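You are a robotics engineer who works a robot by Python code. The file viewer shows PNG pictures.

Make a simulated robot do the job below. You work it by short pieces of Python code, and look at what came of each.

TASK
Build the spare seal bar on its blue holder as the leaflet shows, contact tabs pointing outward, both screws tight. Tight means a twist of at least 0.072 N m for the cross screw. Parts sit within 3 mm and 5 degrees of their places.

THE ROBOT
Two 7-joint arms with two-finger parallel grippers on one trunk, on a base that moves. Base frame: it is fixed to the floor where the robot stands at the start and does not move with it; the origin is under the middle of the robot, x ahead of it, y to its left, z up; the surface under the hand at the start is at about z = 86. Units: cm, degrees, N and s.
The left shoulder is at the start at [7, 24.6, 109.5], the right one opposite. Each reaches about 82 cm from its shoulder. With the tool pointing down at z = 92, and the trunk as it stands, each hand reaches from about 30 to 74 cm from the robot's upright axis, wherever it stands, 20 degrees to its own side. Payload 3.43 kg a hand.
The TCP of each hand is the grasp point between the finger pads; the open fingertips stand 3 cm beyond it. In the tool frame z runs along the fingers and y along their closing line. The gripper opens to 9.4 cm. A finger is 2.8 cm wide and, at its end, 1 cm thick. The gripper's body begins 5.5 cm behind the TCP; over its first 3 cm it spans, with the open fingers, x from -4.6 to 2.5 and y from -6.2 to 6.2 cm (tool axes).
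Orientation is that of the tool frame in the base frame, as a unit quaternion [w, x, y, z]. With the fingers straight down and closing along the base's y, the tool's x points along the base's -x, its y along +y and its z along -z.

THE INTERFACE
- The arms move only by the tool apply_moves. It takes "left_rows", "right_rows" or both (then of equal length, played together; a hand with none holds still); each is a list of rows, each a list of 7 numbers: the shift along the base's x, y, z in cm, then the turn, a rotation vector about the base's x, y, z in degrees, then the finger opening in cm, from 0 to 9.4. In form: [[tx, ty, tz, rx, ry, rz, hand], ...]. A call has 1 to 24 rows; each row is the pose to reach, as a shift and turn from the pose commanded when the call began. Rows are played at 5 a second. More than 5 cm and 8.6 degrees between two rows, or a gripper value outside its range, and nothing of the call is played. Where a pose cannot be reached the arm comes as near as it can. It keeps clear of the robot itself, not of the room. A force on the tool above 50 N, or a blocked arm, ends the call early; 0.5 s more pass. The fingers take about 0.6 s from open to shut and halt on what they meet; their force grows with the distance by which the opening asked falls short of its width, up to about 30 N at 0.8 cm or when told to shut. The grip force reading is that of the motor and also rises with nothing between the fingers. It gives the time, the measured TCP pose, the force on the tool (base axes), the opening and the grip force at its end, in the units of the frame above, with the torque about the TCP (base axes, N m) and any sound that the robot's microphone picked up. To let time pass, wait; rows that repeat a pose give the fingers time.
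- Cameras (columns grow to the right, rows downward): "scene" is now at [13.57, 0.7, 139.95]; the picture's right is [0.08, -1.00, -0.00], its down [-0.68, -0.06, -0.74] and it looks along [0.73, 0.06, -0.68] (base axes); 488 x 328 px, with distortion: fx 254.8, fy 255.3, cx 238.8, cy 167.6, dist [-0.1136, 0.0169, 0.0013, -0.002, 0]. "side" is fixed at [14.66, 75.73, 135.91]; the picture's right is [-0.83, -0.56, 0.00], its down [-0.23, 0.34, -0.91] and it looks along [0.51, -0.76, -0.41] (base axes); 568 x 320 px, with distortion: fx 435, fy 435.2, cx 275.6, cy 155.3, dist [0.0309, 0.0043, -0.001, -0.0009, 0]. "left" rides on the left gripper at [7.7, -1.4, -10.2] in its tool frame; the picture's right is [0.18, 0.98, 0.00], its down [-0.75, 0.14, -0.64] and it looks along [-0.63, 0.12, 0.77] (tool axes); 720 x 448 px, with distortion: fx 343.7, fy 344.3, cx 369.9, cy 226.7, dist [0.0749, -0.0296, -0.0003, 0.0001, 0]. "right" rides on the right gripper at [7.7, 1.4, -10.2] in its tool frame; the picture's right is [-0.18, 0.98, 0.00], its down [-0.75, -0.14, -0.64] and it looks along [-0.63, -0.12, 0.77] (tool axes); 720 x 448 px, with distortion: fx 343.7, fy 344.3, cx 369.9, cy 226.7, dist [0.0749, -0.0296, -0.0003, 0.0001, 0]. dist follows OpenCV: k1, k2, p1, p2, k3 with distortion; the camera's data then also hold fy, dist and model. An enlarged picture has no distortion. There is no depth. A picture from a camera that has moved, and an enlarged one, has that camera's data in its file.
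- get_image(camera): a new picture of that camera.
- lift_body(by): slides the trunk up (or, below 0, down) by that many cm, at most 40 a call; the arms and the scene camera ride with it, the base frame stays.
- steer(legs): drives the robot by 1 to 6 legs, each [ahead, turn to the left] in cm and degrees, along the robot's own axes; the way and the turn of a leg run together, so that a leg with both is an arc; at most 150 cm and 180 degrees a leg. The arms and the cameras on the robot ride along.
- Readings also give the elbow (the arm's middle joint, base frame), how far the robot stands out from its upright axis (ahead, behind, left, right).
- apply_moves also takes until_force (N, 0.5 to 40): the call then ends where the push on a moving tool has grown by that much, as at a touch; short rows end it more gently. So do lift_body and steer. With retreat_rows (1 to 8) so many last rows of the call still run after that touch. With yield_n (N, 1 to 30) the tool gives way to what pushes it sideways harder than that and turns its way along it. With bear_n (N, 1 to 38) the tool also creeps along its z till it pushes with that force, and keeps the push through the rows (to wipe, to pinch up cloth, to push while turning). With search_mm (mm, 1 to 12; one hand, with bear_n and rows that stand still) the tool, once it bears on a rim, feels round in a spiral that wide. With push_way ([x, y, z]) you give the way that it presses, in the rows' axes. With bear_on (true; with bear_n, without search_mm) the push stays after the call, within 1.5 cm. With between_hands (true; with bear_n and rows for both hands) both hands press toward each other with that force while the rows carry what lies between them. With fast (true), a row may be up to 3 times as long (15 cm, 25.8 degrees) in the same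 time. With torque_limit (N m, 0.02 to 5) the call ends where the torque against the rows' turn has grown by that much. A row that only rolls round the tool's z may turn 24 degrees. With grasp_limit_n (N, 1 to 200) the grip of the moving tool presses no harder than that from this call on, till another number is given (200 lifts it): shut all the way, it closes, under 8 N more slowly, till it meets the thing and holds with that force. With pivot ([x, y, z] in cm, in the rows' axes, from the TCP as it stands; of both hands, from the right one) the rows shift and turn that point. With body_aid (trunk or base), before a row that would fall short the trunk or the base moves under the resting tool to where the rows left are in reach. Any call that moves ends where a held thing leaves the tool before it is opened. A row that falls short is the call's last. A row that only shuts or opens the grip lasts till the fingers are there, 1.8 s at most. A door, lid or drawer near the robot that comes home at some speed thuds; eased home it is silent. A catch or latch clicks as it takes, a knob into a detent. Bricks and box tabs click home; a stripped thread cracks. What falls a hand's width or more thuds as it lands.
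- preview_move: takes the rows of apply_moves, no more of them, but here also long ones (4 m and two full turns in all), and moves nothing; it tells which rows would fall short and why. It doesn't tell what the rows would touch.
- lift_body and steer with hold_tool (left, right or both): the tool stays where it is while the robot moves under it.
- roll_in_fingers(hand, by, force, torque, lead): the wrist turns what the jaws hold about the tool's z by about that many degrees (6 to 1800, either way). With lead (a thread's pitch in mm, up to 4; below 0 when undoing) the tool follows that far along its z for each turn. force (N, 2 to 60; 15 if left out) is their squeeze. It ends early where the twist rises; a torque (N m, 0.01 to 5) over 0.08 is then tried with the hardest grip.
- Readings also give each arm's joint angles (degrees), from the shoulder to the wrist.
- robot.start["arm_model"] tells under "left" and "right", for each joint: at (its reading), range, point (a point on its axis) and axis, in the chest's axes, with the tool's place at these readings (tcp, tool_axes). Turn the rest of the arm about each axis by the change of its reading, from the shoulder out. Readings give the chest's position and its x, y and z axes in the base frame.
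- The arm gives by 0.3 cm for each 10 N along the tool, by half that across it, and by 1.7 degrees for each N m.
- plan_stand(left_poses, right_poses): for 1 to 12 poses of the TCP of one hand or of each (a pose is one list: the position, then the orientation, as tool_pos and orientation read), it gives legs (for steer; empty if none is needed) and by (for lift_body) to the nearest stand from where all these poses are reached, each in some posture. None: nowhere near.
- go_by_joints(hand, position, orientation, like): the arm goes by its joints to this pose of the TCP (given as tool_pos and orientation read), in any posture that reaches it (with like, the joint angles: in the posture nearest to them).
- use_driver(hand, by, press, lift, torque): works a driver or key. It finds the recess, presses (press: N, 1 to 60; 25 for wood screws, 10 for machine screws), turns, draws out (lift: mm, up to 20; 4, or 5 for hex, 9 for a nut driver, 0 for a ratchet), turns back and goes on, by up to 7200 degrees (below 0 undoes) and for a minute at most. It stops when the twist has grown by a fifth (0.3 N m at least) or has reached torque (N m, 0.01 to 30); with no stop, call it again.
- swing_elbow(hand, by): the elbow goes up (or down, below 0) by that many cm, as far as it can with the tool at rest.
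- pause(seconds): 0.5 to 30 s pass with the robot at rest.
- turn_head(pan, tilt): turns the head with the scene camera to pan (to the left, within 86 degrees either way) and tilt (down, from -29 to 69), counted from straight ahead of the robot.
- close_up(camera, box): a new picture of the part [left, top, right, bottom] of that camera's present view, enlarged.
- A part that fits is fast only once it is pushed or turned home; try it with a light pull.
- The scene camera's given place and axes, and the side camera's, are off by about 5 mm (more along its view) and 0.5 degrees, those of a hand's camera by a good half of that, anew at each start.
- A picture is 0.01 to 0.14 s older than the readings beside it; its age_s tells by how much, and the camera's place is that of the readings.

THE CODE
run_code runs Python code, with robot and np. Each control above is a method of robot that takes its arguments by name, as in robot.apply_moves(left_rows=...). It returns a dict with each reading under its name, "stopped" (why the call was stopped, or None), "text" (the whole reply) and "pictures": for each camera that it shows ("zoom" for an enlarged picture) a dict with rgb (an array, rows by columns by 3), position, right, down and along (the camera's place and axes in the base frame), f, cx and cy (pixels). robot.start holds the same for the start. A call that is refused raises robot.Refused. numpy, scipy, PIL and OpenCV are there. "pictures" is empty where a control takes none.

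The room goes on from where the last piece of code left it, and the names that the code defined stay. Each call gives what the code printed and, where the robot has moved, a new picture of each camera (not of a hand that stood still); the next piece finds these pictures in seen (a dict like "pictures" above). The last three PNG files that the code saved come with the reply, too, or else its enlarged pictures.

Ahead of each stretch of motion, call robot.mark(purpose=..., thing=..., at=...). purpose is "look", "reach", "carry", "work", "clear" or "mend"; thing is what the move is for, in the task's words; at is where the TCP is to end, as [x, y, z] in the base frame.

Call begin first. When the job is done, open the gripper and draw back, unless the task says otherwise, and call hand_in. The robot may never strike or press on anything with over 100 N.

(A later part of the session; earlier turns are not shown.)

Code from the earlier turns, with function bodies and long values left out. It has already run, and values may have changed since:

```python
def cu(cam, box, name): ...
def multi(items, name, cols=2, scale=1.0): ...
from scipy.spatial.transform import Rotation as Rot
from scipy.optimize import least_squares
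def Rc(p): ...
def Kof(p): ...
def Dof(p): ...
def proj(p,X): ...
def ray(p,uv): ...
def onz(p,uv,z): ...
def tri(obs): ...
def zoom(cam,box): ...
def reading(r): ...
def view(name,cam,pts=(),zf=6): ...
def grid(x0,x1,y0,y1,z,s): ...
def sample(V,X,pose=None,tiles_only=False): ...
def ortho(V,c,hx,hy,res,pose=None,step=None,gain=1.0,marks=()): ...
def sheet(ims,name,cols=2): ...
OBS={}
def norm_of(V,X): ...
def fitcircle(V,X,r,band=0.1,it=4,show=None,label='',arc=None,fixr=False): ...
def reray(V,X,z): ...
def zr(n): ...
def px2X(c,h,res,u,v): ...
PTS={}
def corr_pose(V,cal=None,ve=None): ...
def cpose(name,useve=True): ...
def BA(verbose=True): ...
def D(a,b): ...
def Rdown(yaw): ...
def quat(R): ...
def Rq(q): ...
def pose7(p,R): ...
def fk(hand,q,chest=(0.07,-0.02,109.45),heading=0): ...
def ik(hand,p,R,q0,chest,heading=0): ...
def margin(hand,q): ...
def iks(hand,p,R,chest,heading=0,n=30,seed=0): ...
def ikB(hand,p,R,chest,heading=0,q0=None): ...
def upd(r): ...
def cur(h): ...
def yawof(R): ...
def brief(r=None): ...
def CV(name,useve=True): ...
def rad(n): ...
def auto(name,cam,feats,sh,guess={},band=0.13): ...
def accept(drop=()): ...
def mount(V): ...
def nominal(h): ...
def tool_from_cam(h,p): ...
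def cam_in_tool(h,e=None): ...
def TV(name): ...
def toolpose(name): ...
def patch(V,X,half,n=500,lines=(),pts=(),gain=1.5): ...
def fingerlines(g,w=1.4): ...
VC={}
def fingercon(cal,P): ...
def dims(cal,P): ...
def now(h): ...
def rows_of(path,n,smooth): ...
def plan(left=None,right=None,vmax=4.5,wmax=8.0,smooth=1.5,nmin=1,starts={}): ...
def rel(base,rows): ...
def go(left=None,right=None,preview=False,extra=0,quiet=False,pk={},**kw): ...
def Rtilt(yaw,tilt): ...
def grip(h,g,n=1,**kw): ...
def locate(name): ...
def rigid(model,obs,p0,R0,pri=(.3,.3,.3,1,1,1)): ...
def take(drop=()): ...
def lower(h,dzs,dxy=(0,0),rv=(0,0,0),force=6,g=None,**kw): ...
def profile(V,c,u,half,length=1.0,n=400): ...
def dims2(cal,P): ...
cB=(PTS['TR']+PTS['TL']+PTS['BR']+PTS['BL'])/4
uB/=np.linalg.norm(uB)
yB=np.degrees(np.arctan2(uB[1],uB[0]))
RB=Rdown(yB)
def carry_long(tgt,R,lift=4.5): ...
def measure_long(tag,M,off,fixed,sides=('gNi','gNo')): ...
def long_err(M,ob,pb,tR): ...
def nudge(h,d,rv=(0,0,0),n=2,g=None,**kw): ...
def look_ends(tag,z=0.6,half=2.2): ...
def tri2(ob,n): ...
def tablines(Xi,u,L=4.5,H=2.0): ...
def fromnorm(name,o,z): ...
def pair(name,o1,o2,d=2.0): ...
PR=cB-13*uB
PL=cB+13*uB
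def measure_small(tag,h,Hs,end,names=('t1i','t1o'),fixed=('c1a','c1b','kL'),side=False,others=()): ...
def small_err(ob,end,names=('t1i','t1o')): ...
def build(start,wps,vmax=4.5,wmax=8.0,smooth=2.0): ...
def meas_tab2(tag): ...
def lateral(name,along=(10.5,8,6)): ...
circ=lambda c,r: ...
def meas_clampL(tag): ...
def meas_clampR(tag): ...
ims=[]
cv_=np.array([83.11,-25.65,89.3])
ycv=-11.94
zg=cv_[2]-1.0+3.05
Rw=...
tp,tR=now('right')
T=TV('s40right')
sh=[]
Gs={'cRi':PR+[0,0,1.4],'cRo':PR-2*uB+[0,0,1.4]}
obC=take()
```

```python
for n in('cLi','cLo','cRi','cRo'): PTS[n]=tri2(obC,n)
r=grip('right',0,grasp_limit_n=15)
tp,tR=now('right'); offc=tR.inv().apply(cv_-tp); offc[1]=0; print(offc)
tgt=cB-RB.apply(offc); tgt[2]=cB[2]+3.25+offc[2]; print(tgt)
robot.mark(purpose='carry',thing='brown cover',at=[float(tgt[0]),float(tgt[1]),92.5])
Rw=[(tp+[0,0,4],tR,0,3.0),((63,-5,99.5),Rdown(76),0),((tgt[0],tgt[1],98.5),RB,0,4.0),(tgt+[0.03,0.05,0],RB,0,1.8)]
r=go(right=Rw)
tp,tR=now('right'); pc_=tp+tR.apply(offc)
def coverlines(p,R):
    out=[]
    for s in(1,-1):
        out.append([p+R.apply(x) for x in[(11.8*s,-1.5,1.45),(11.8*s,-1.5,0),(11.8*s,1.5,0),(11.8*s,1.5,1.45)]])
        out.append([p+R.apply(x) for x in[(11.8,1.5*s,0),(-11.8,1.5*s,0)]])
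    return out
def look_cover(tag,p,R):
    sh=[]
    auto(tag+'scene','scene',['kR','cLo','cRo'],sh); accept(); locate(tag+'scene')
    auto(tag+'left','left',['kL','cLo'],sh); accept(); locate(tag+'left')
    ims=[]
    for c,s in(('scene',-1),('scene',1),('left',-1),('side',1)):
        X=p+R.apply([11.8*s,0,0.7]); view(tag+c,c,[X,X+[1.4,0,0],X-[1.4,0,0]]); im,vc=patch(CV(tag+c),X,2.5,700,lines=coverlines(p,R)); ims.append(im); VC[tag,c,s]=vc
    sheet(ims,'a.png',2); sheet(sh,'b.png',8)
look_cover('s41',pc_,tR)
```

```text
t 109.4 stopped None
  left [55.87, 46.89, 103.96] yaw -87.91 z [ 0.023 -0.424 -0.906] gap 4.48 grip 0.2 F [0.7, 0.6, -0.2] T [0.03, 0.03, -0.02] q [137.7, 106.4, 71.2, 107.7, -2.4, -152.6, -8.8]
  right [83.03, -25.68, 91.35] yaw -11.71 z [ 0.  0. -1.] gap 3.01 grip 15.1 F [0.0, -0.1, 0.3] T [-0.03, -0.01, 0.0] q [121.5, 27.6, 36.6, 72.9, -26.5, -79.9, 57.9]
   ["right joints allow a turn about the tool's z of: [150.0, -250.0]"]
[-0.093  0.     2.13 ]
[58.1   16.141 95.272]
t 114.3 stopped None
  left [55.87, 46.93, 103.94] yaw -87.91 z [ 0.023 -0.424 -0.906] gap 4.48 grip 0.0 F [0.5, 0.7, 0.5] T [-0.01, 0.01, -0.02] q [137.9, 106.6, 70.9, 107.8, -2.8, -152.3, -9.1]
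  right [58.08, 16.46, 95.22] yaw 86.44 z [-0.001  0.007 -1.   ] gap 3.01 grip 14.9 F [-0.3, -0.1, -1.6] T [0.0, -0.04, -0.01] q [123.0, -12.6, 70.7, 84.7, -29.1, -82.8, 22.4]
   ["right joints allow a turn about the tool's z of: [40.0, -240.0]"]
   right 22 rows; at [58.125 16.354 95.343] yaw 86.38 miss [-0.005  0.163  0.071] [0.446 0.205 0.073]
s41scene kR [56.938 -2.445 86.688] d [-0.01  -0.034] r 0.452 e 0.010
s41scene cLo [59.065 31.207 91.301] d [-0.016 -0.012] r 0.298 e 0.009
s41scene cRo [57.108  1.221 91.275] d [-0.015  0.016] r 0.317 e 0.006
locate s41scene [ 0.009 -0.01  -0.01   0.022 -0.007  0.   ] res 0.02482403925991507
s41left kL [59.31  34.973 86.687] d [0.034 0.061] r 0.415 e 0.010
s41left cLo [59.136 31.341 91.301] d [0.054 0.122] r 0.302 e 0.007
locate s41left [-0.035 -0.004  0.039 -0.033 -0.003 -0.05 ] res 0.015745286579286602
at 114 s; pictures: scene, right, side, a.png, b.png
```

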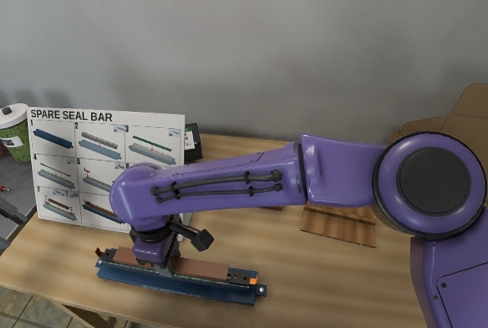

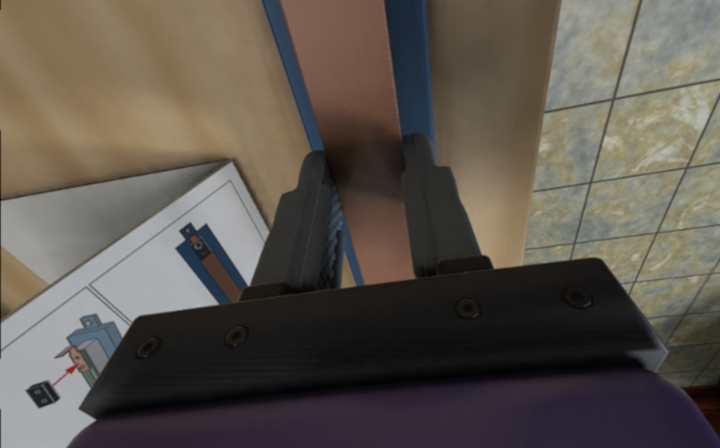

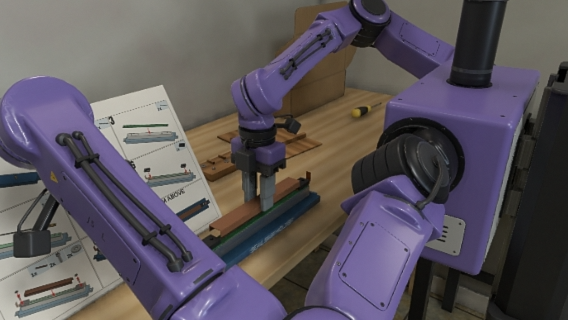

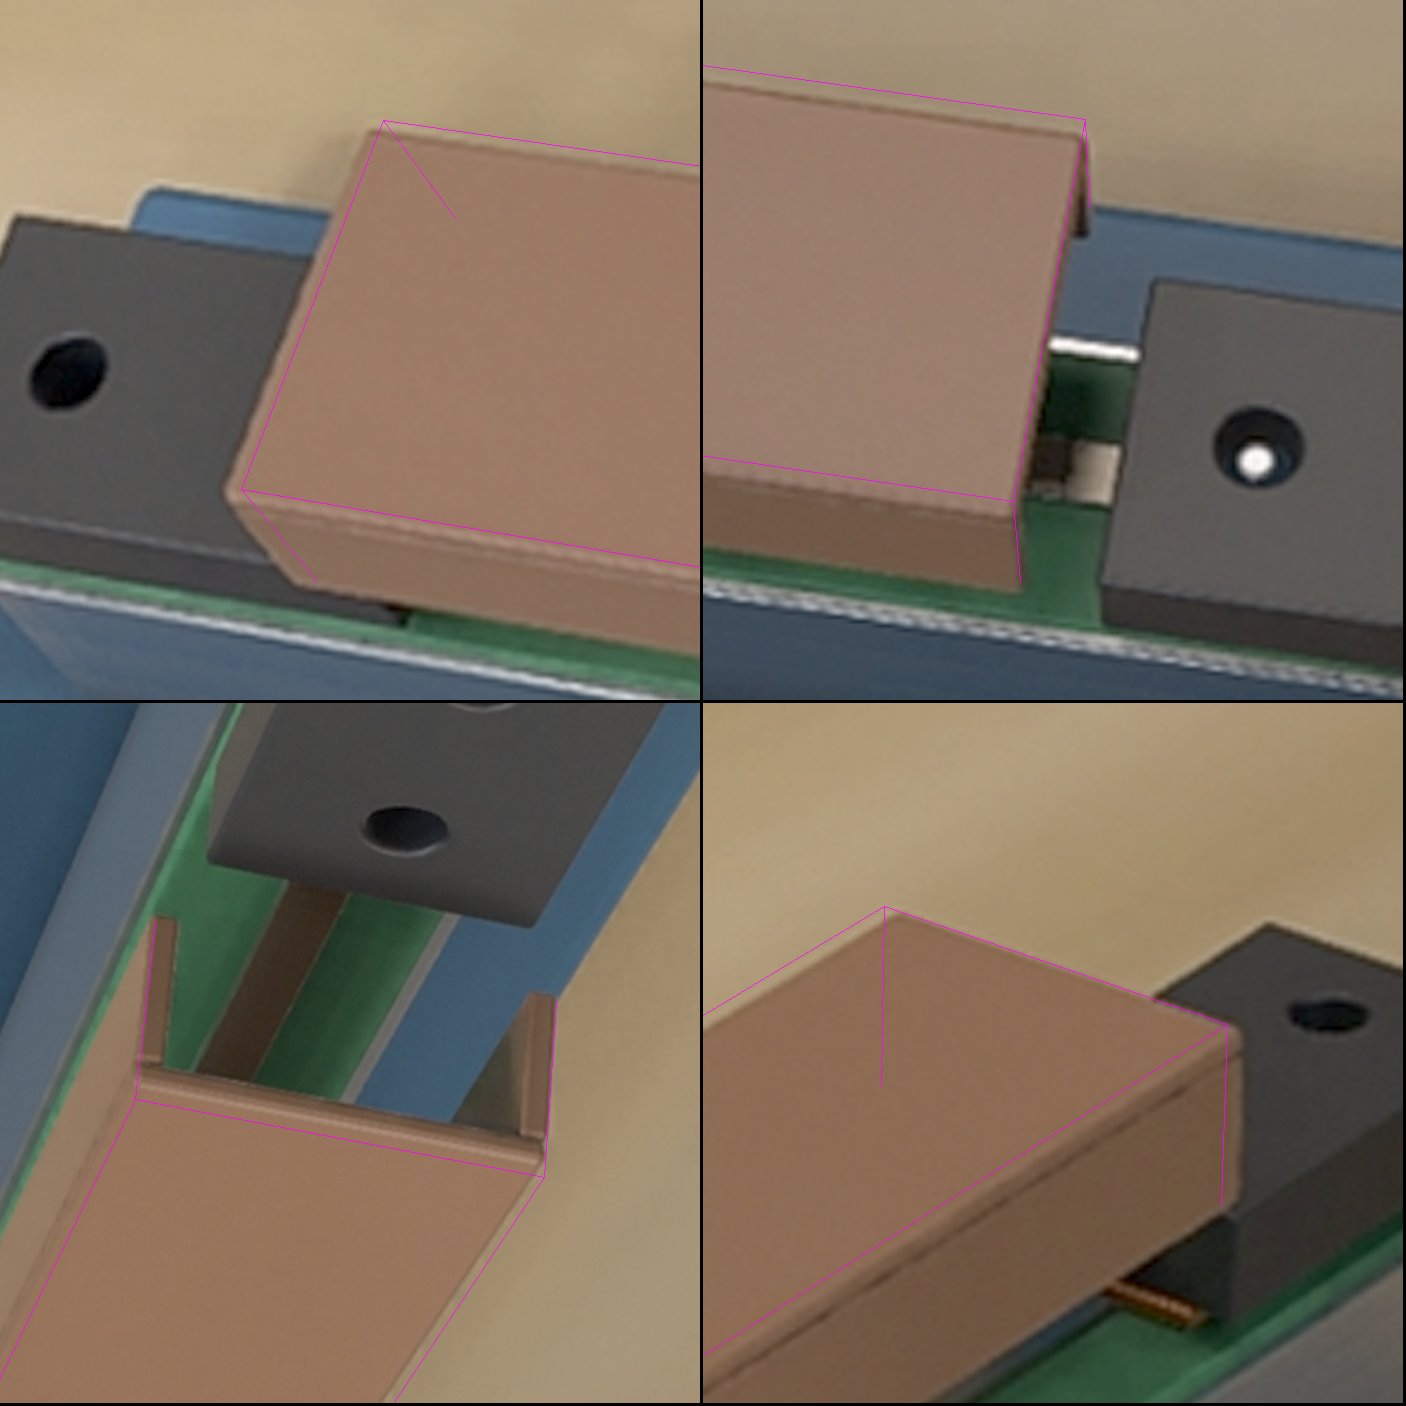

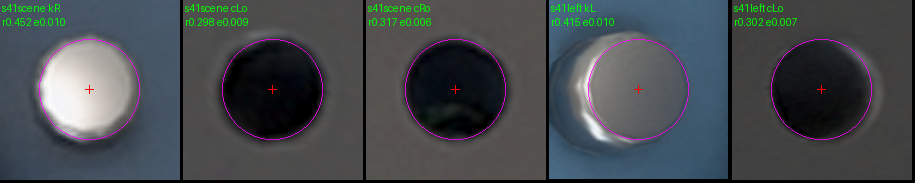

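```python
CD=np.array([11.8,1.49,1.45])
def fit_cover(tag,picks,p0,R0,freedims=True):
    ob=[]
    for (c,s),lst in picks.items():
        vc=VC[tag,c,s]
        for (sy,sz),uv in lst.items(): ob.append((vc['position'],ray(vc,uv),np.array([s,sy,sz])))
    def f(q):
        p=p0+q[:3]; R=Rot.from_rotvec(np.radians(q[3:6]))*R0; o=[]
        for c,d,k in ob:
            X=p+R.apply(k*(CD+q[6:])); o.append(np.cross(X-c,d)/0.02)
        return np.r_[np.ravel(o),q[:6]/[.3,.3,.3,.5,.4,.5],q[6:]/(0.05 if freedims else 1e-3)]
    s=least_squares(f,np.zeros(9),loss='soft_l1',f_scale=1.5); q=s.x
    p=p0+q[:3]; R=Rot.from_rotvec(np.radians(q[3:6]))*R0; dm=CD+q[6:]
    print('q',q,'res',np.linalg.norm(s.fun[:-9].reshape(-1,3),axis=1)*0.02)
    wB=np.array([uB[1],-uB[0],0])
    for sgn,nm in((1,'right end'),(-1,'left end')):
        X=p+R.apply([sgn*dm[0],0,dm[2]])-cB; print(nm,'wall foot: along %.3f across %.3f height %.3f'%(X@uB,X@wB,X[2]))
    print('yaw err',yawof(R)-yB,'z',R.as_matrix()[:,2])
    return p,R,dm
picks={('scene',-1):{(-1,0):(371,129),(1,0):(226,488),(1,1):(298,584)},('scene',1):{(-1,0):(379,135),(1,0):(310,511),(1,1):(317,592)},
('left',-1):{(1,1):(154,212),(-1,1):(556,292),(1,0):(136,383),(-1,0):(544,459)},('side',1):{(-1,0):(194,209),(1,0):(538,329),(1,1):(535,496)}}
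pcv,Rcv,dm=fit_cover('s41',picks,pc_,tR); print(dm)
print('clamp faces along',(PTS['cRi']-cB)@uB+0.98,(PTS['cLi']-cB)@uB-0.98)
```

```text
q [-0.067  0.061 -0.026 -0.074  0.307 -0.165  0.068  0.004 -0.066] res [0.017 0.033 0.017 0.02  0.024 0.011 0.005 0.013 0.004 0.006 0.009 0.03  0.025]
right end wall foot: along -11.572 across -0.101 height 1.841
left end wall foot: along 12.164 across -0.062 height 1.982
yaw err -0.09233920075328683 z [-0.009  0.007 -1.   ]
[11.868  1.494  1.384]
clamp faces along -12.075304817331345 12.034208558366691
at 114 s; pictures: none, as the robot has not moved
```

```python
wB=np.array([uB[1],-uB[0],0]); d=-0.33*uB+0.08*wB
offcv=tR.inv().apply(pcv-now('right')[0])
rows=[[float(d[0]),float(d[1]),-z,-0.3,0,0.08,0] for z in(0.15,0.45,0.85,1.2,1.45)]
r=upd(robot.apply_moves(right_rows=rows,until_force=3.5)); brief()
tp,tR=now('right'); pc_=tp+tR.apply(offcv); print(tp,yawof(tR))
CD=dm.copy()
def coverlines(p,R):
    out=[]; a,b,c=CD
    for s in(1,-1):
        out.append([p+R.apply(x) for x in[(a*s,-b,c),(a*s,-b,0),(a*s,b,0),(a*s,b,c)]])
    return out
look_cover('s42',pc_,tR)
```

```text
t 115.8 stopped None
  left [55.87, 46.92, 103.95] yaw -87.91 z [ 0.023 -0.424 -0.906] gap 4.48 grip 0.0 F [0.7, 0.0, -0.1] T [0.0, -0.05, 0.0] q [137.9, 106.5, 71.0, 107.8, -2.7, -152.4, -9.0]
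  right [58.06, 16.04, 93.76] yaw 86.35 z [-0.003 -0.003 -1.   ] gap 3.01 grip 14.8 F [-0.2, 0.0, -0.7] T [0.01, -0.02, -0.02] q [121.4, -12.7, 70.0, 85.5, -31.2, -81.8, 22.9]
   ["right joints allow a turn about the tool's z of: [40.0, -240.0]"]
[58.213 16.02  93.774] 86.1939117456736
s42scene kR [56.981 -2.413 86.688] d [ 0.033 -0.002] r 0.416 e 0.009
s42scene cLo [59.064 31.203 91.301] d [-0.017 -0.016] r 0.295 e 0.009
s42scene cRo [57.099  1.216 91.275] d [-0.023  0.011] r 0.318 e 0.007
locate s42scene [ 0.003 -0.01   0.026  0.019  0.018 -0.03 ] res 0.026327315230135522
s42left kL [59.314 35.06  86.687] d [0.038 0.148] r 0.481 e 0.013
s42left cLo [59.13  31.359 91.301] d [0.048 0.14 ] r 0.297 e 0.005
locate s42left [-0.031 -0.057  0.023 -0.061  0.01  -0.044] res 0.01220110342730677
at 116 s; pictures: scene, right, side, a.png, b.png
```

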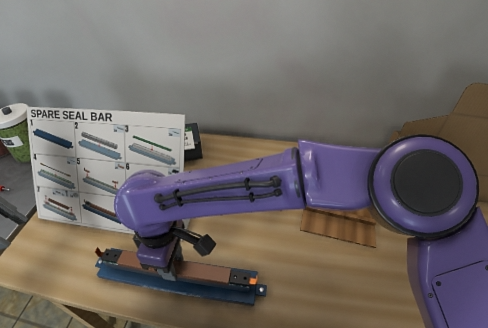

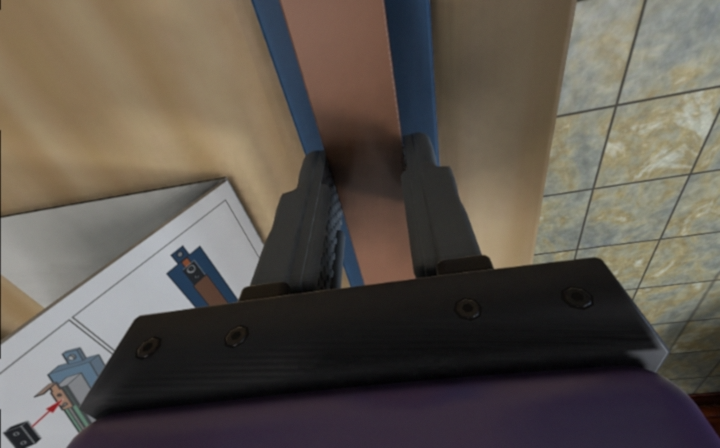

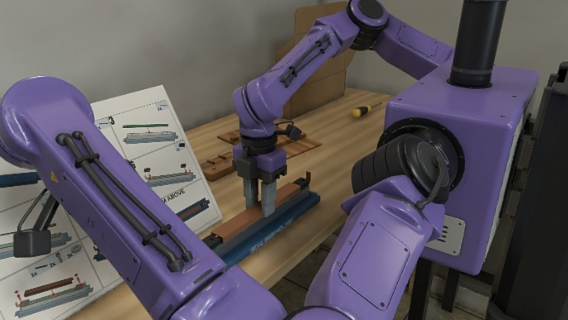

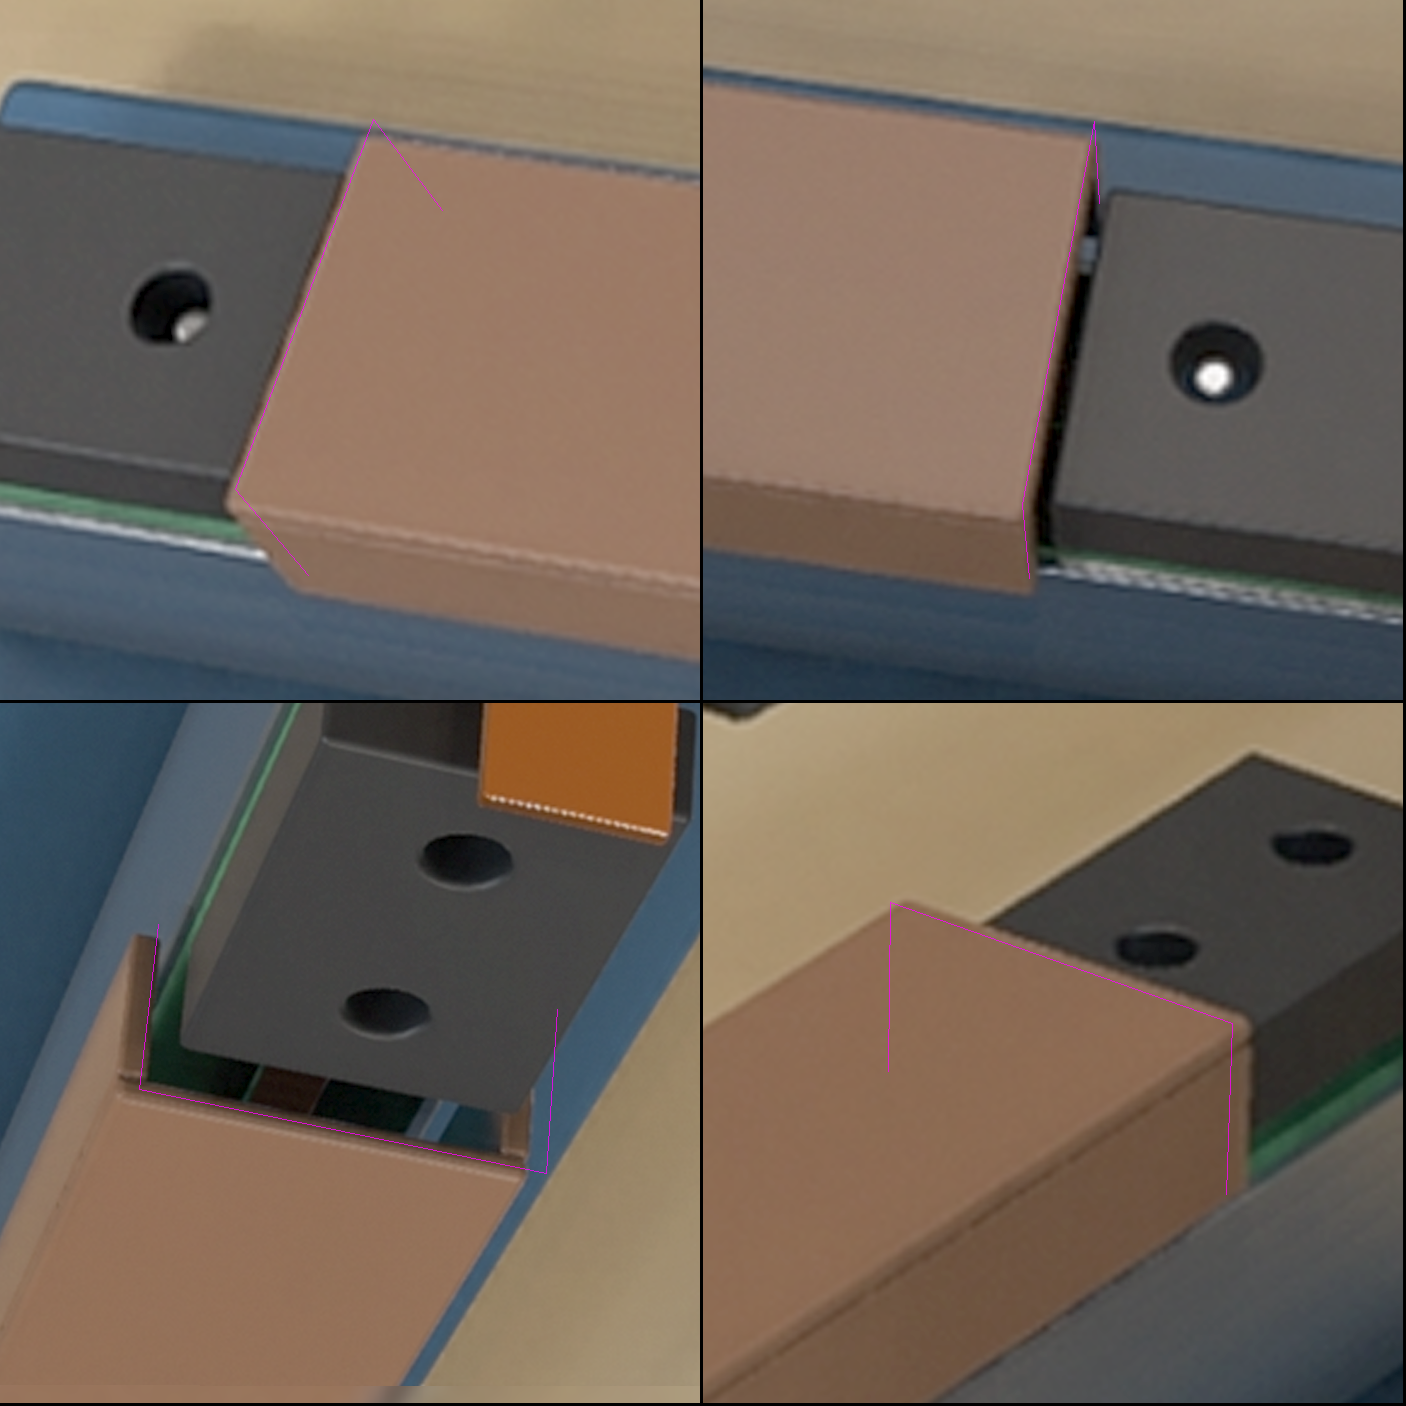

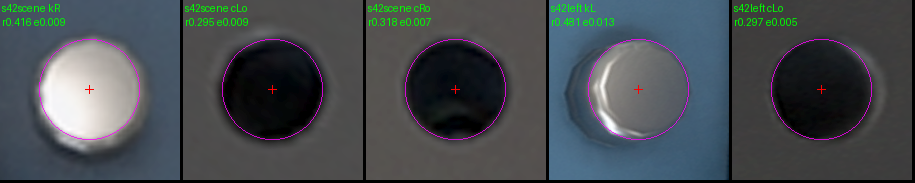

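```python
picks={('scene',-1):{(-1,0):(359,139),(1,0):(226,500),(1,1):(297,591)},('scene',1):{(-1,0):(391,137),(1,0):(324,520),(1,1):(330,595)},
('left',-1):{(1,1):(136,231),(1,0):(117,390),(-1,0):(527,470)},('side',1):{(-1,0):(203,197),(1,0):(548,318),(1,1):(544,484)}}
pcv,Rcv,dm=fit_cover('s42',picks,pc_,tR,freedims=False)
```

```text
q [-0.146 -0.009  0.066  0.028  0.373  0.027  0.    -0.    -0.   ] res [0.06  0.032 0.015 0.008 0.037 0.032 0.026 0.021 0.032 0.015 0.015 0.027]
right end wall foot: along -11.949 across -0.126 height 0.429
left end wall foot: along 11.788 across -0.089 height 0.386
yaw err -0.09019136472925027 z [-0.008 -0.001 -1.   ]
at 116 s; pictures: none, as the robot has not moved
```

```python
offcv=tR.inv().apply(pcv-now('right')[0])
d=0.12*wB+0.04*uB
r=lower('right',[0.08,0.2],dxy=d[:2],rv=(0,0,0.05),force=3)
tp,tR=now('right'); pc_=tp+tR.apply(offcv)
look_cover('s43',pc_,tR)
```

```text
t 116.8 stopped None
  left [55.87, 46.91, 103.95] yaw -87.91 z [ 0.023 -0.424 -0.906] gap 4.48 grip 0.1 F [0.5, -0.4, -0.3] T [0.0, 0.02, 0.03] q [137.9, 106.5, 71.0, 107.8, -2.7, -152.4, -9.0]
  right [58.19, 16.12, 93.59] yaw 86.35 z [-0.003 -0.003 -1.   ] gap 3.01 grip 15.3 F [0.5, -1.0, -0.6] T [-0.03, -0.02, -0.02] q [121.1, -12.9, 69.7, 85.2, -31.4, -81.6, 22.7]
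   ["right joints allow a turn about the tool's z of: [40.0, -240.0]"]
   cam-based [58.346 16.021 93.645] yaw 86.21 [-0.001 -0.002 -1.   ]
s43scene kR [56.98  -2.409 86.688] d [0.032 0.002] r 0.417 e 0.009
s43scene cLo [59.06  31.214 91.301] d [-0.021 -0.005] r 0.297 e 0.010
s43scene cRo [57.099  1.223 91.275] d [-0.023  0.018] r 0.316 e 0.006
locate s43scene [ 0.005 -0.011  0.02   0.017  0.017 -0.037] res 0.025497618273502547
s43left kL [59.342 35.038 86.687] d [0.066 0.126] r 0.453 e 0.016
s43left cLo [59.131 31.364 91.301] d [0.049 0.145] r 0.299 e 0.007
locate s43left [-0.041 -0.041  0.031 -0.061  0.038 -0.033] res 0.009015137930564753
at 117 s; pictures: scene, side, a.png, b.png
```

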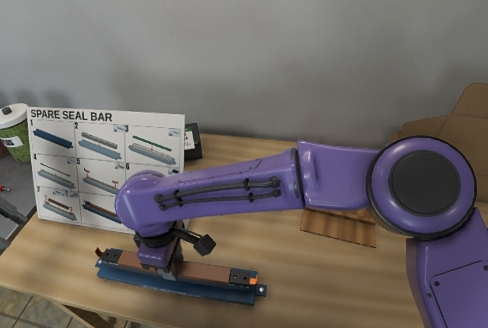

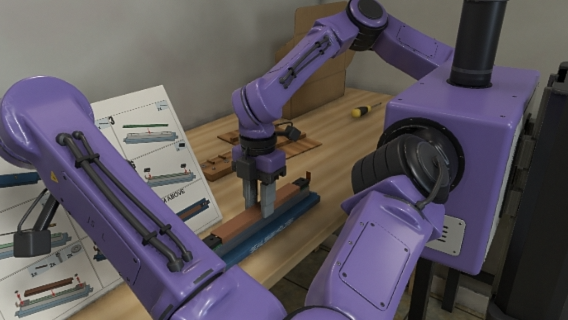

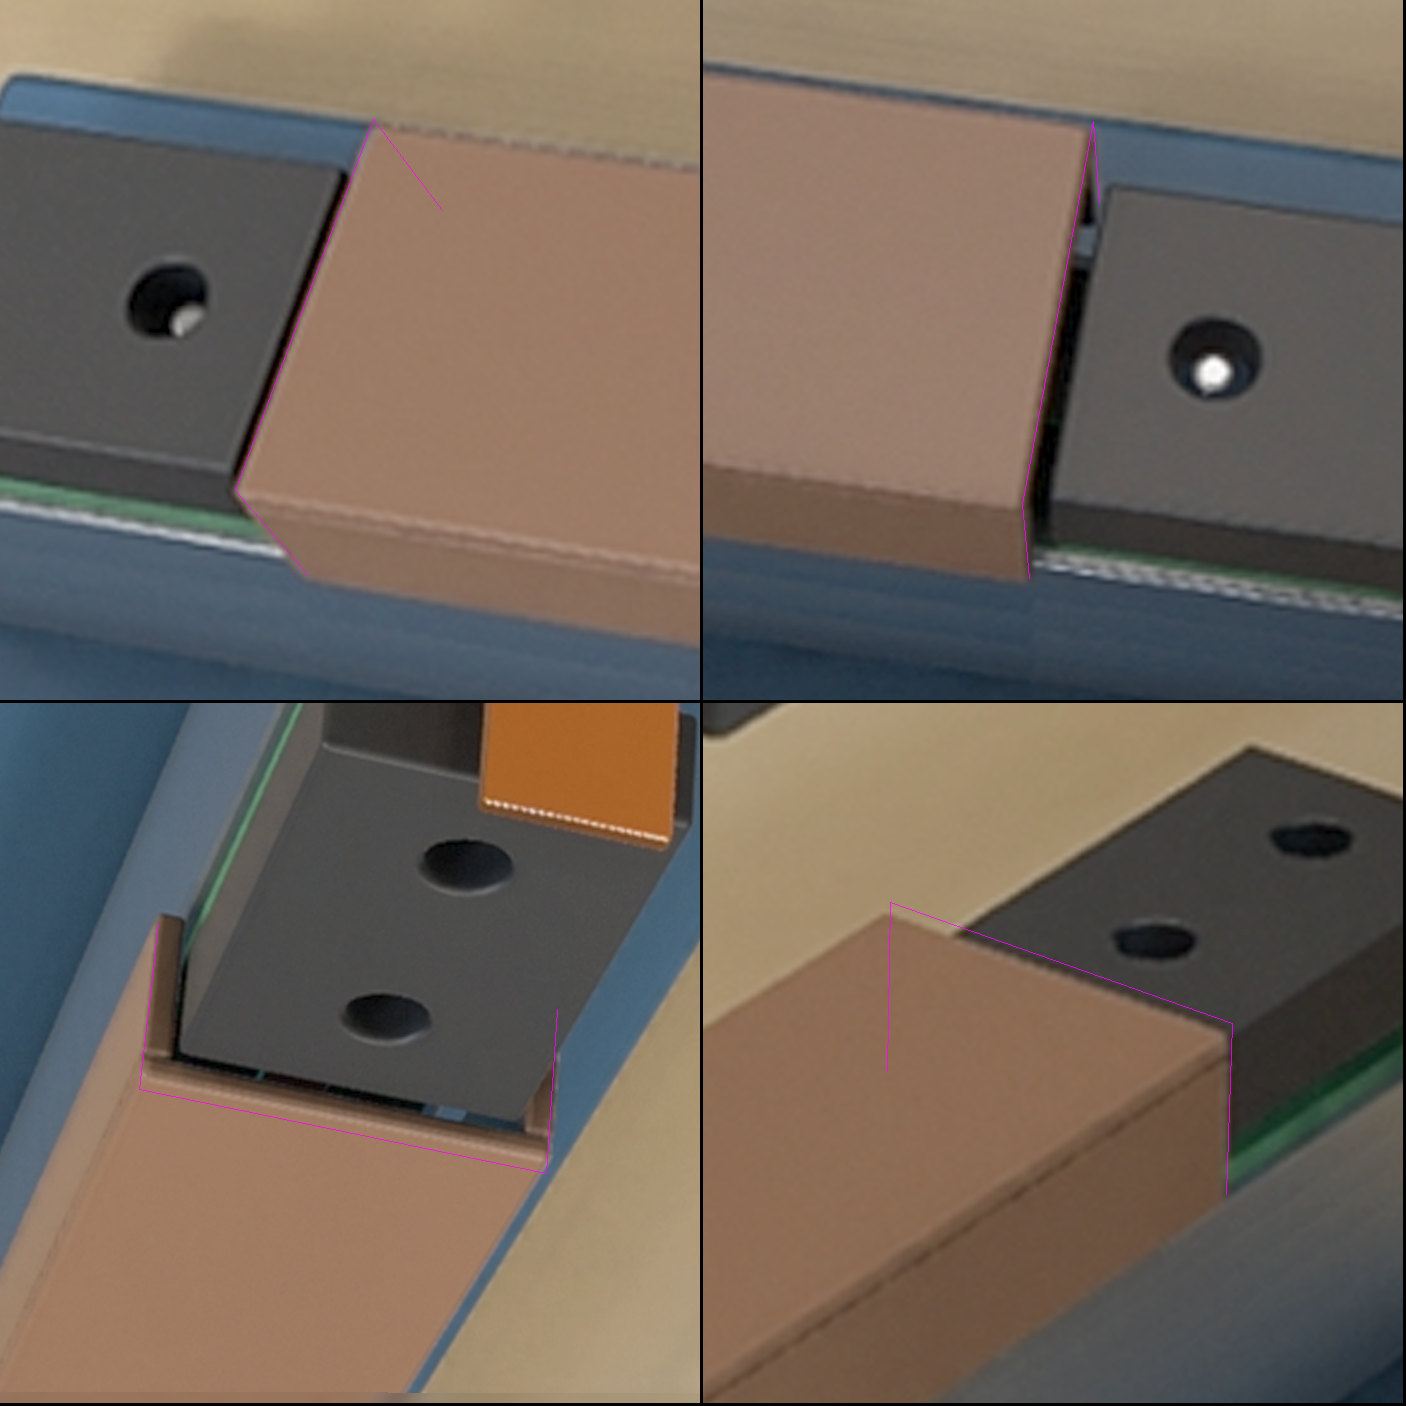

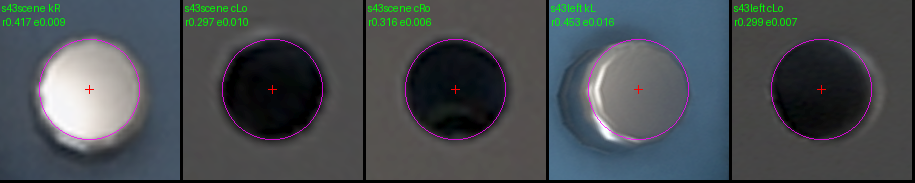

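```python
picks={('scene',-1):{(-1,0):(371,122),(1,0):(235,489),(1,1):(306,577)},('scene',1):{(-1,0):(387,129),(1,0):(318,511),(1,1):(325,584)},
('left',-1):{(1,1):(161,209),(1,0):(140,372),(-1,0):(550,454)},('side',1):{(-1,0):(182,210),(1,0):(527,333),(1,1):(524,494)}}
pcv,Rcv,dm=fit_cover('s43',picks,pc_,tR,freedims=False)
```

```text
q [ 0.001  0.038 -0.074 -0.039  0.19  -0.054  0.     0.    -0.   ] res [0.023 0.029 0.019 0.017 0.031 0.026 0.006 0.025 0.024 0.029 0.016 0.056]
right end wall foot: along -11.903 across -0.001 height 0.237
left end wall foot: along 11.834 across 0.062 height 0.172
yaw err -0.151756457692386 z [-0.004 -0.002 -1.   ]
at 117 s; pictures: none, as the robot has not moved
```

```python
d=-0.02*wB
r=lower('right',[0.12,0.24,0.4,0.6,0.8,0.95,1.1,1.22,1.32],dxy=d[:2],rv=(0,0,0.1),force=5)
tp,tR=now('right'); pc_=tp+tR.apply(offcv); print(pc_-cB)
look_cover('s44',pc_,tR)
```

```text
t 119.2 stopped stopped in row 9 (right hand): the force on the tool changed by as much as was asked; the commanded pose now lies on the row's line, as far along as the tool got
  left [55.86, 46.91, 103.95] yaw -87.91 z [ 0.023 -0.424 -0.906] gap 4.48 grip 0.0 F [-0.7, 0.1, 0.1] T [-0.02, -0.01, -0.04] q [137.9, 106.5, 71.0, 107.8, -2.7, -152.4, -9.0]
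  right [58.28, 15.92, 92.61] yaw 86.27 z [-0.    -0.006 -1.   ] gap 3.01 grip 14.9 F [-0.9, 0.0, 0.6] T [-0.08, 0.03, -0.02] q [120.6, -13.2, 68.7, 85.5, -32.3, -80.3, 22.4]
   ["right joints allow a turn about the tool's z of: [40.0, -240.0]", "stopped in row 9 (right hand): the force on the tool changed by as much as was asked; the commanded pose now lies on the row's line, as far along as the tool got"]
   cam-based [58.246 15.881 92.657] yaw 86.29 [-0.003 -0.005 -1.   ]
[-0.071 -0.219  0.675]
s44scene kR [56.921 -2.427 86.688] d [-0.027 -0.016] r 0.442 e 0.013
s44scene cLo [59.065 31.193 91.301] d [-0.017 -0.026] r 0.295 e 0.006
s44scene cRo [57.091  1.185 91.275] d [-0.031 -0.02 ] r 0.314 e 0.006
locate s44scene [ 0.009  0.008  0.005  0.003 -0.015  0.02 ] res 0.004388259066351836
s44left kL [59.314 35.06  86.687] d [0.038 0.149] r 0.483 e 0.010
s44left cLo [59.123 31.396 91.301] d [0.042 0.178] r 0.299 e 0.007
locate s44left [-0.033 -0.044  0.041 -0.069  0.011 -0.042] res 0.004381675410386972
at 119 s; pictures: scene, right, side, a.png, b.png
```

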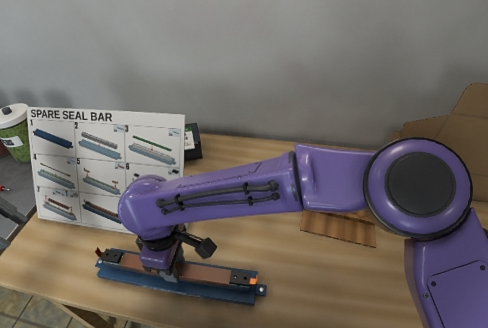

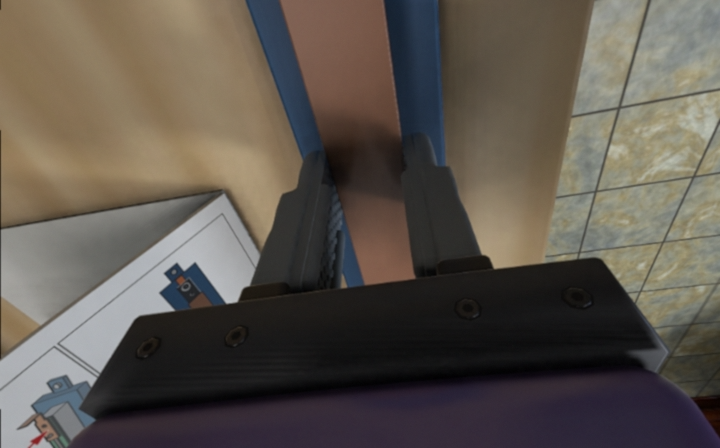

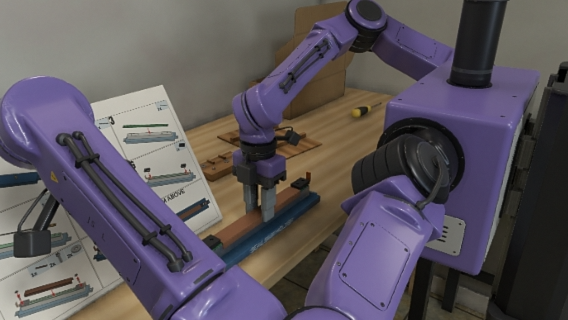

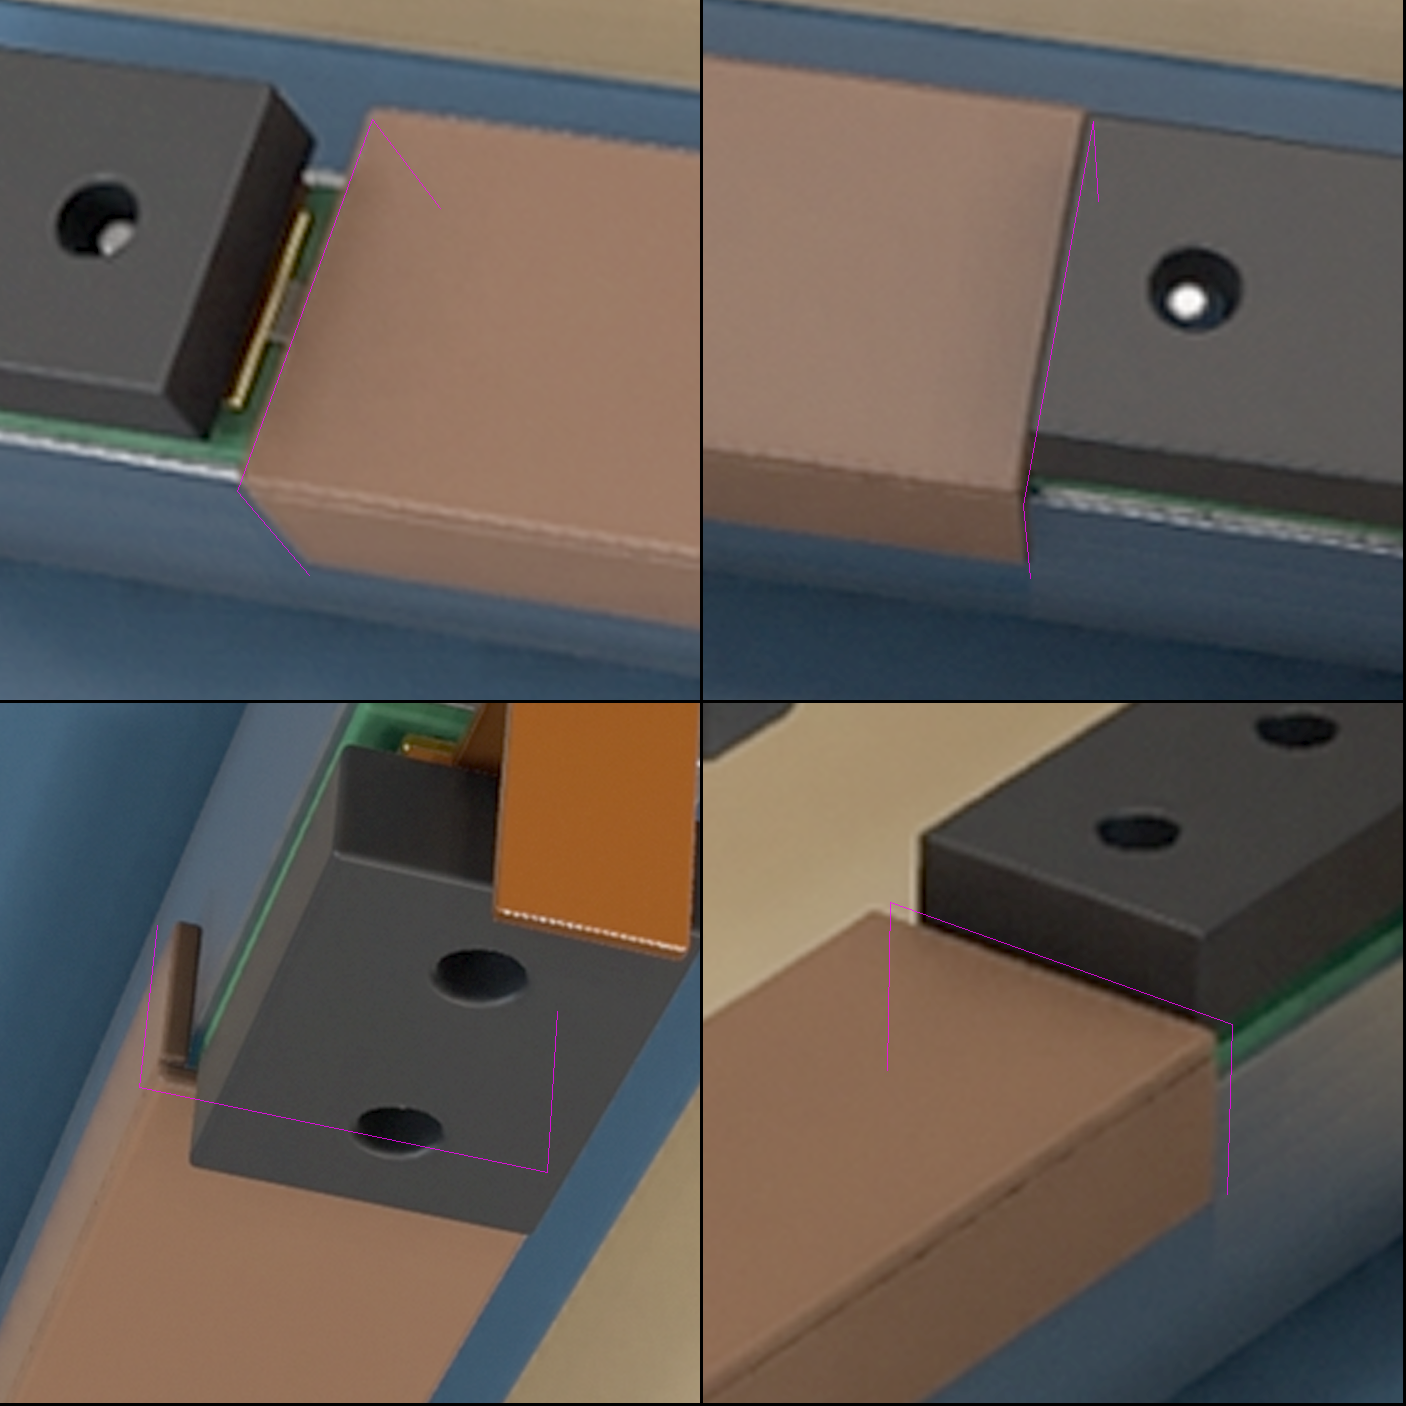

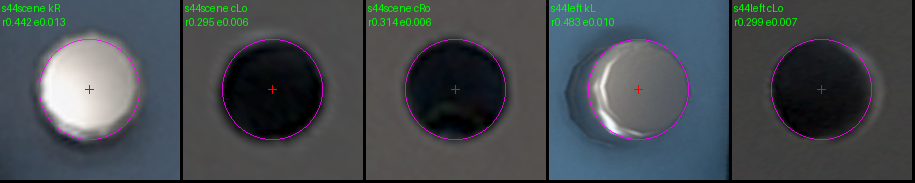

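```python
d=0.2*uB
r=lower('right',[0.0,0.06,0.14,0.22],dxy=d[:2],force=6)
tp,tR=now('right'); pc_=tp+tR.apply(offcv); print(pc_-cB)
look_cover('s45',pc_,tR)
```

```text
t 120.3 stopped None
  left [55.86, 46.89, 103.96] yaw -87.89 z [ 0.024 -0.425 -0.905] gap 4.48 grip 0.2 F [0.1, 0.1, 0.3] T [-0.01, 0.0, 0.01] q [137.9, 106.5, 70.9, 107.8, -2.7, -152.4, -9.1]
  right [58.36, 16.19, 92.56] yaw 86.35 z [-0.001  0.001 -1.   ] gap 3.01 grip 15.1 F [0.9, -2.0, 2.9] T [0.07, -0.01, 0.0] q [120.4, -13.4, 68.7, 85.3, -32.5, -79.9, 22.3]
   ["right joints allow a turn about the tool's z of: [40.0, -240.0]"]
   cam-based [58.282 16.047 92.535] yaw 86.19 [-0.001  0.001 -1.   ]
[-0.031 -0.041  0.552]
s45scene kR [56.918 -2.429 86.688] d [-0.03  -0.017] r 0.440 e 0.011
s45scene cLo [59.051 31.188 91.301] d [-0.03  -0.031] r 0.298 e 0.007
s45scene cRo [57.094  1.186 91.275] d [-0.028 -0.019] r 0.313 e 0.006
locate s45scene [ 0.007  0.006  0.006  0.012 -0.018  0.004] res 0.0010180928540872367
s45left kL [59.313 35.065 86.687] d [0.037 0.153] r 0.481 e 0.011
s45left cLo [59.123 31.416 91.301] d [0.042 0.197] r 0.293 e 0.008
locate s45left [-0.035 -0.04   0.05  -0.074  0.009 -0.044] res 0.006141992286635893
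at 120 s; pictures: scene, side, a.png, b.png
```

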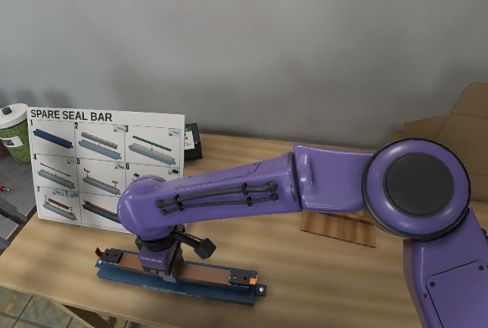

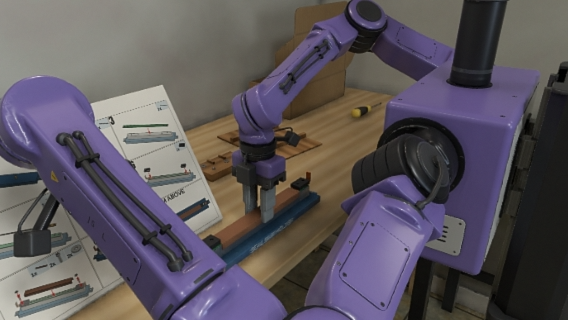

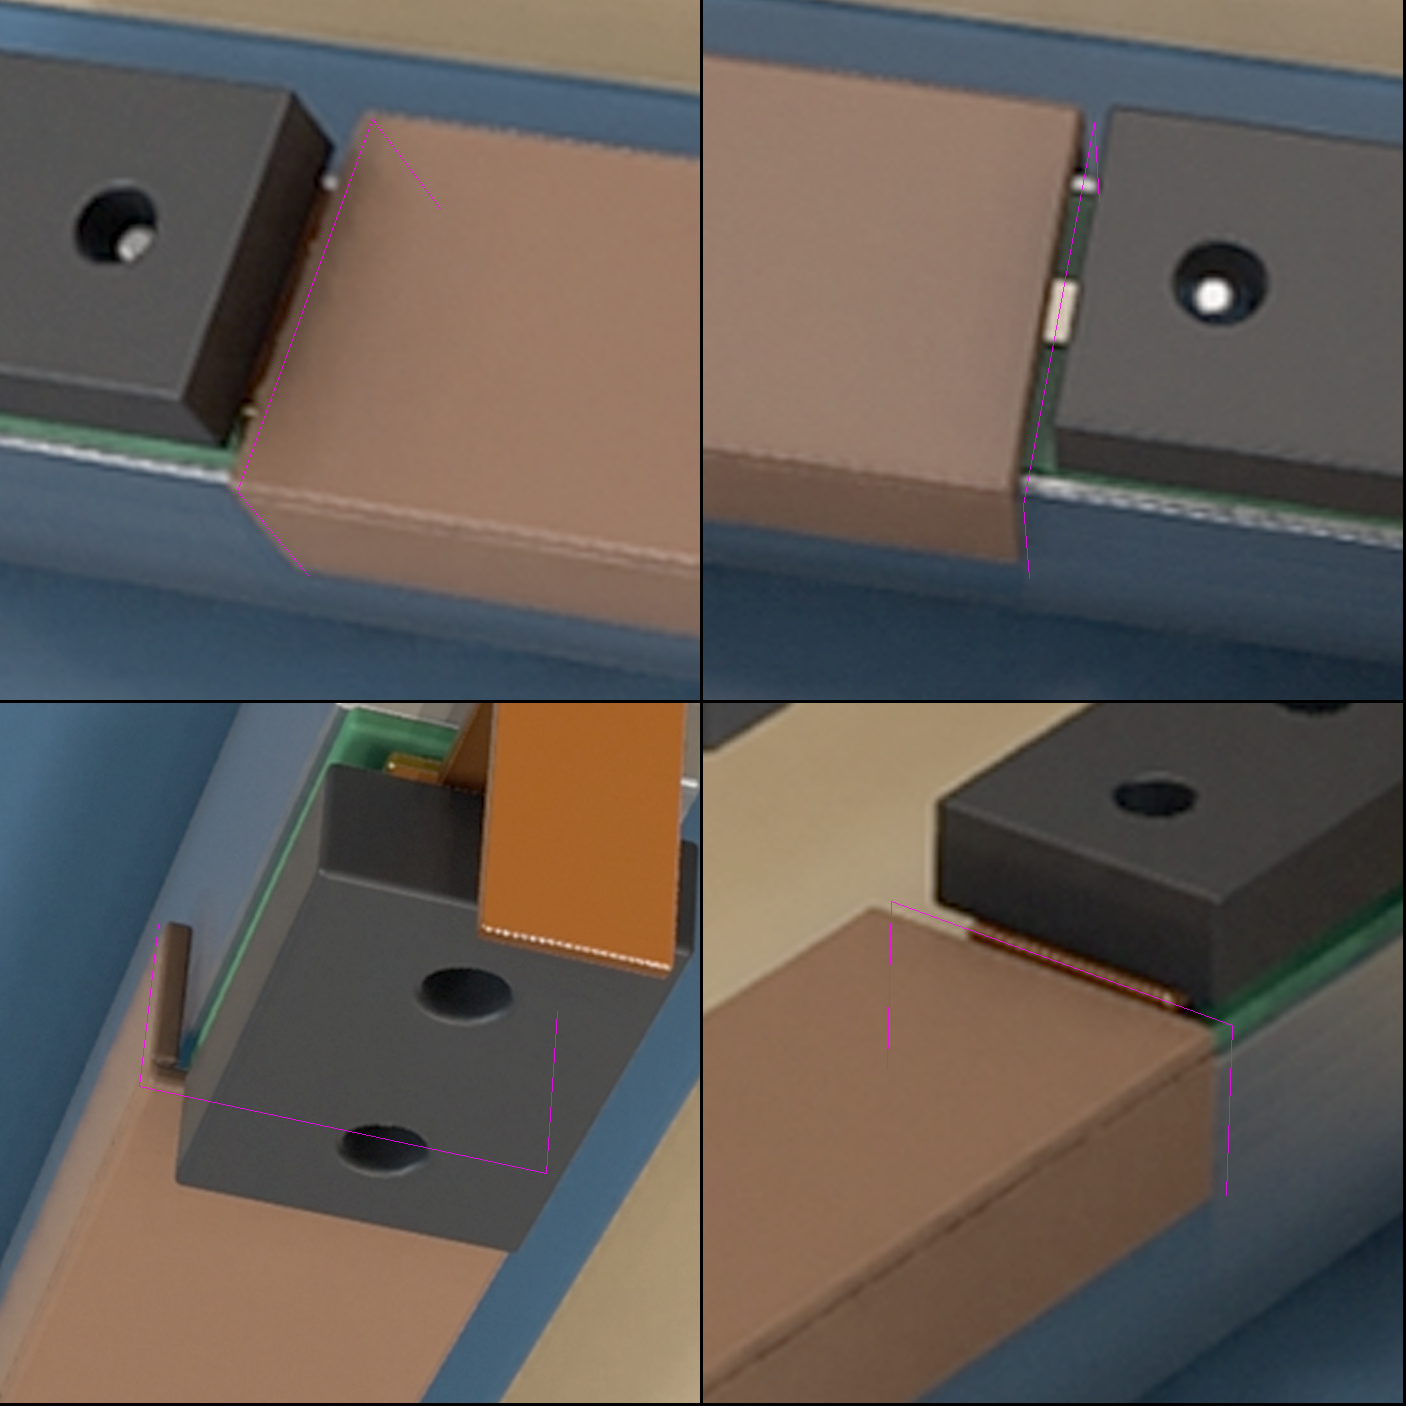

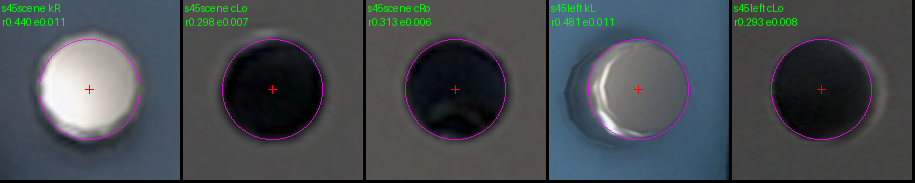

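```python
robot.mark(purpose='clear',thing='brown cover',at=[58.2,16,97.5])
r=grip('right',4.2)
sheet([ortho(CV('s2left'),(82.5,-1,87.95),5,7,0.0125,step=1)],'a.png')
ims=[]
for n in('s2left','s2scene','s2right','s0side','s0left'):
    for X in[(81.6,3.0,88.2),(80.8,-4.9,88.2)]:
        ims.append(patch(CV(n),X,0.9,360)[0])
sheet(ims,'b.png',4)
```

```text
t 121.0 stopped None
  left [55.87, 46.92, 103.95] yaw -87.89 z [ 0.024 -0.422 -0.906] gap 4.48 grip 0.0 F [0.2, 0.4, -0.8] T [-0.03, -0.01, 0.02] q [137.9, 106.5, 71.0, 107.8, -2.7, -152.4, -9.0]
  right [58.15, 16.14, 92.35] yaw 86.35 z [ 0.  0. -1.] gap 4.19 grip 0.1 F [-0.3, -0.3, 1.0] T [0.0, 0.02, 0.0] q [120.3, -13.5, 68.6, 85.2, -32.6, -79.8, 22.2]
   ["right joints allow a turn about the tool's z of: [40.0, -240.0]"]
at 121 s; pictures: scene, right, side, a.png, b.png
```

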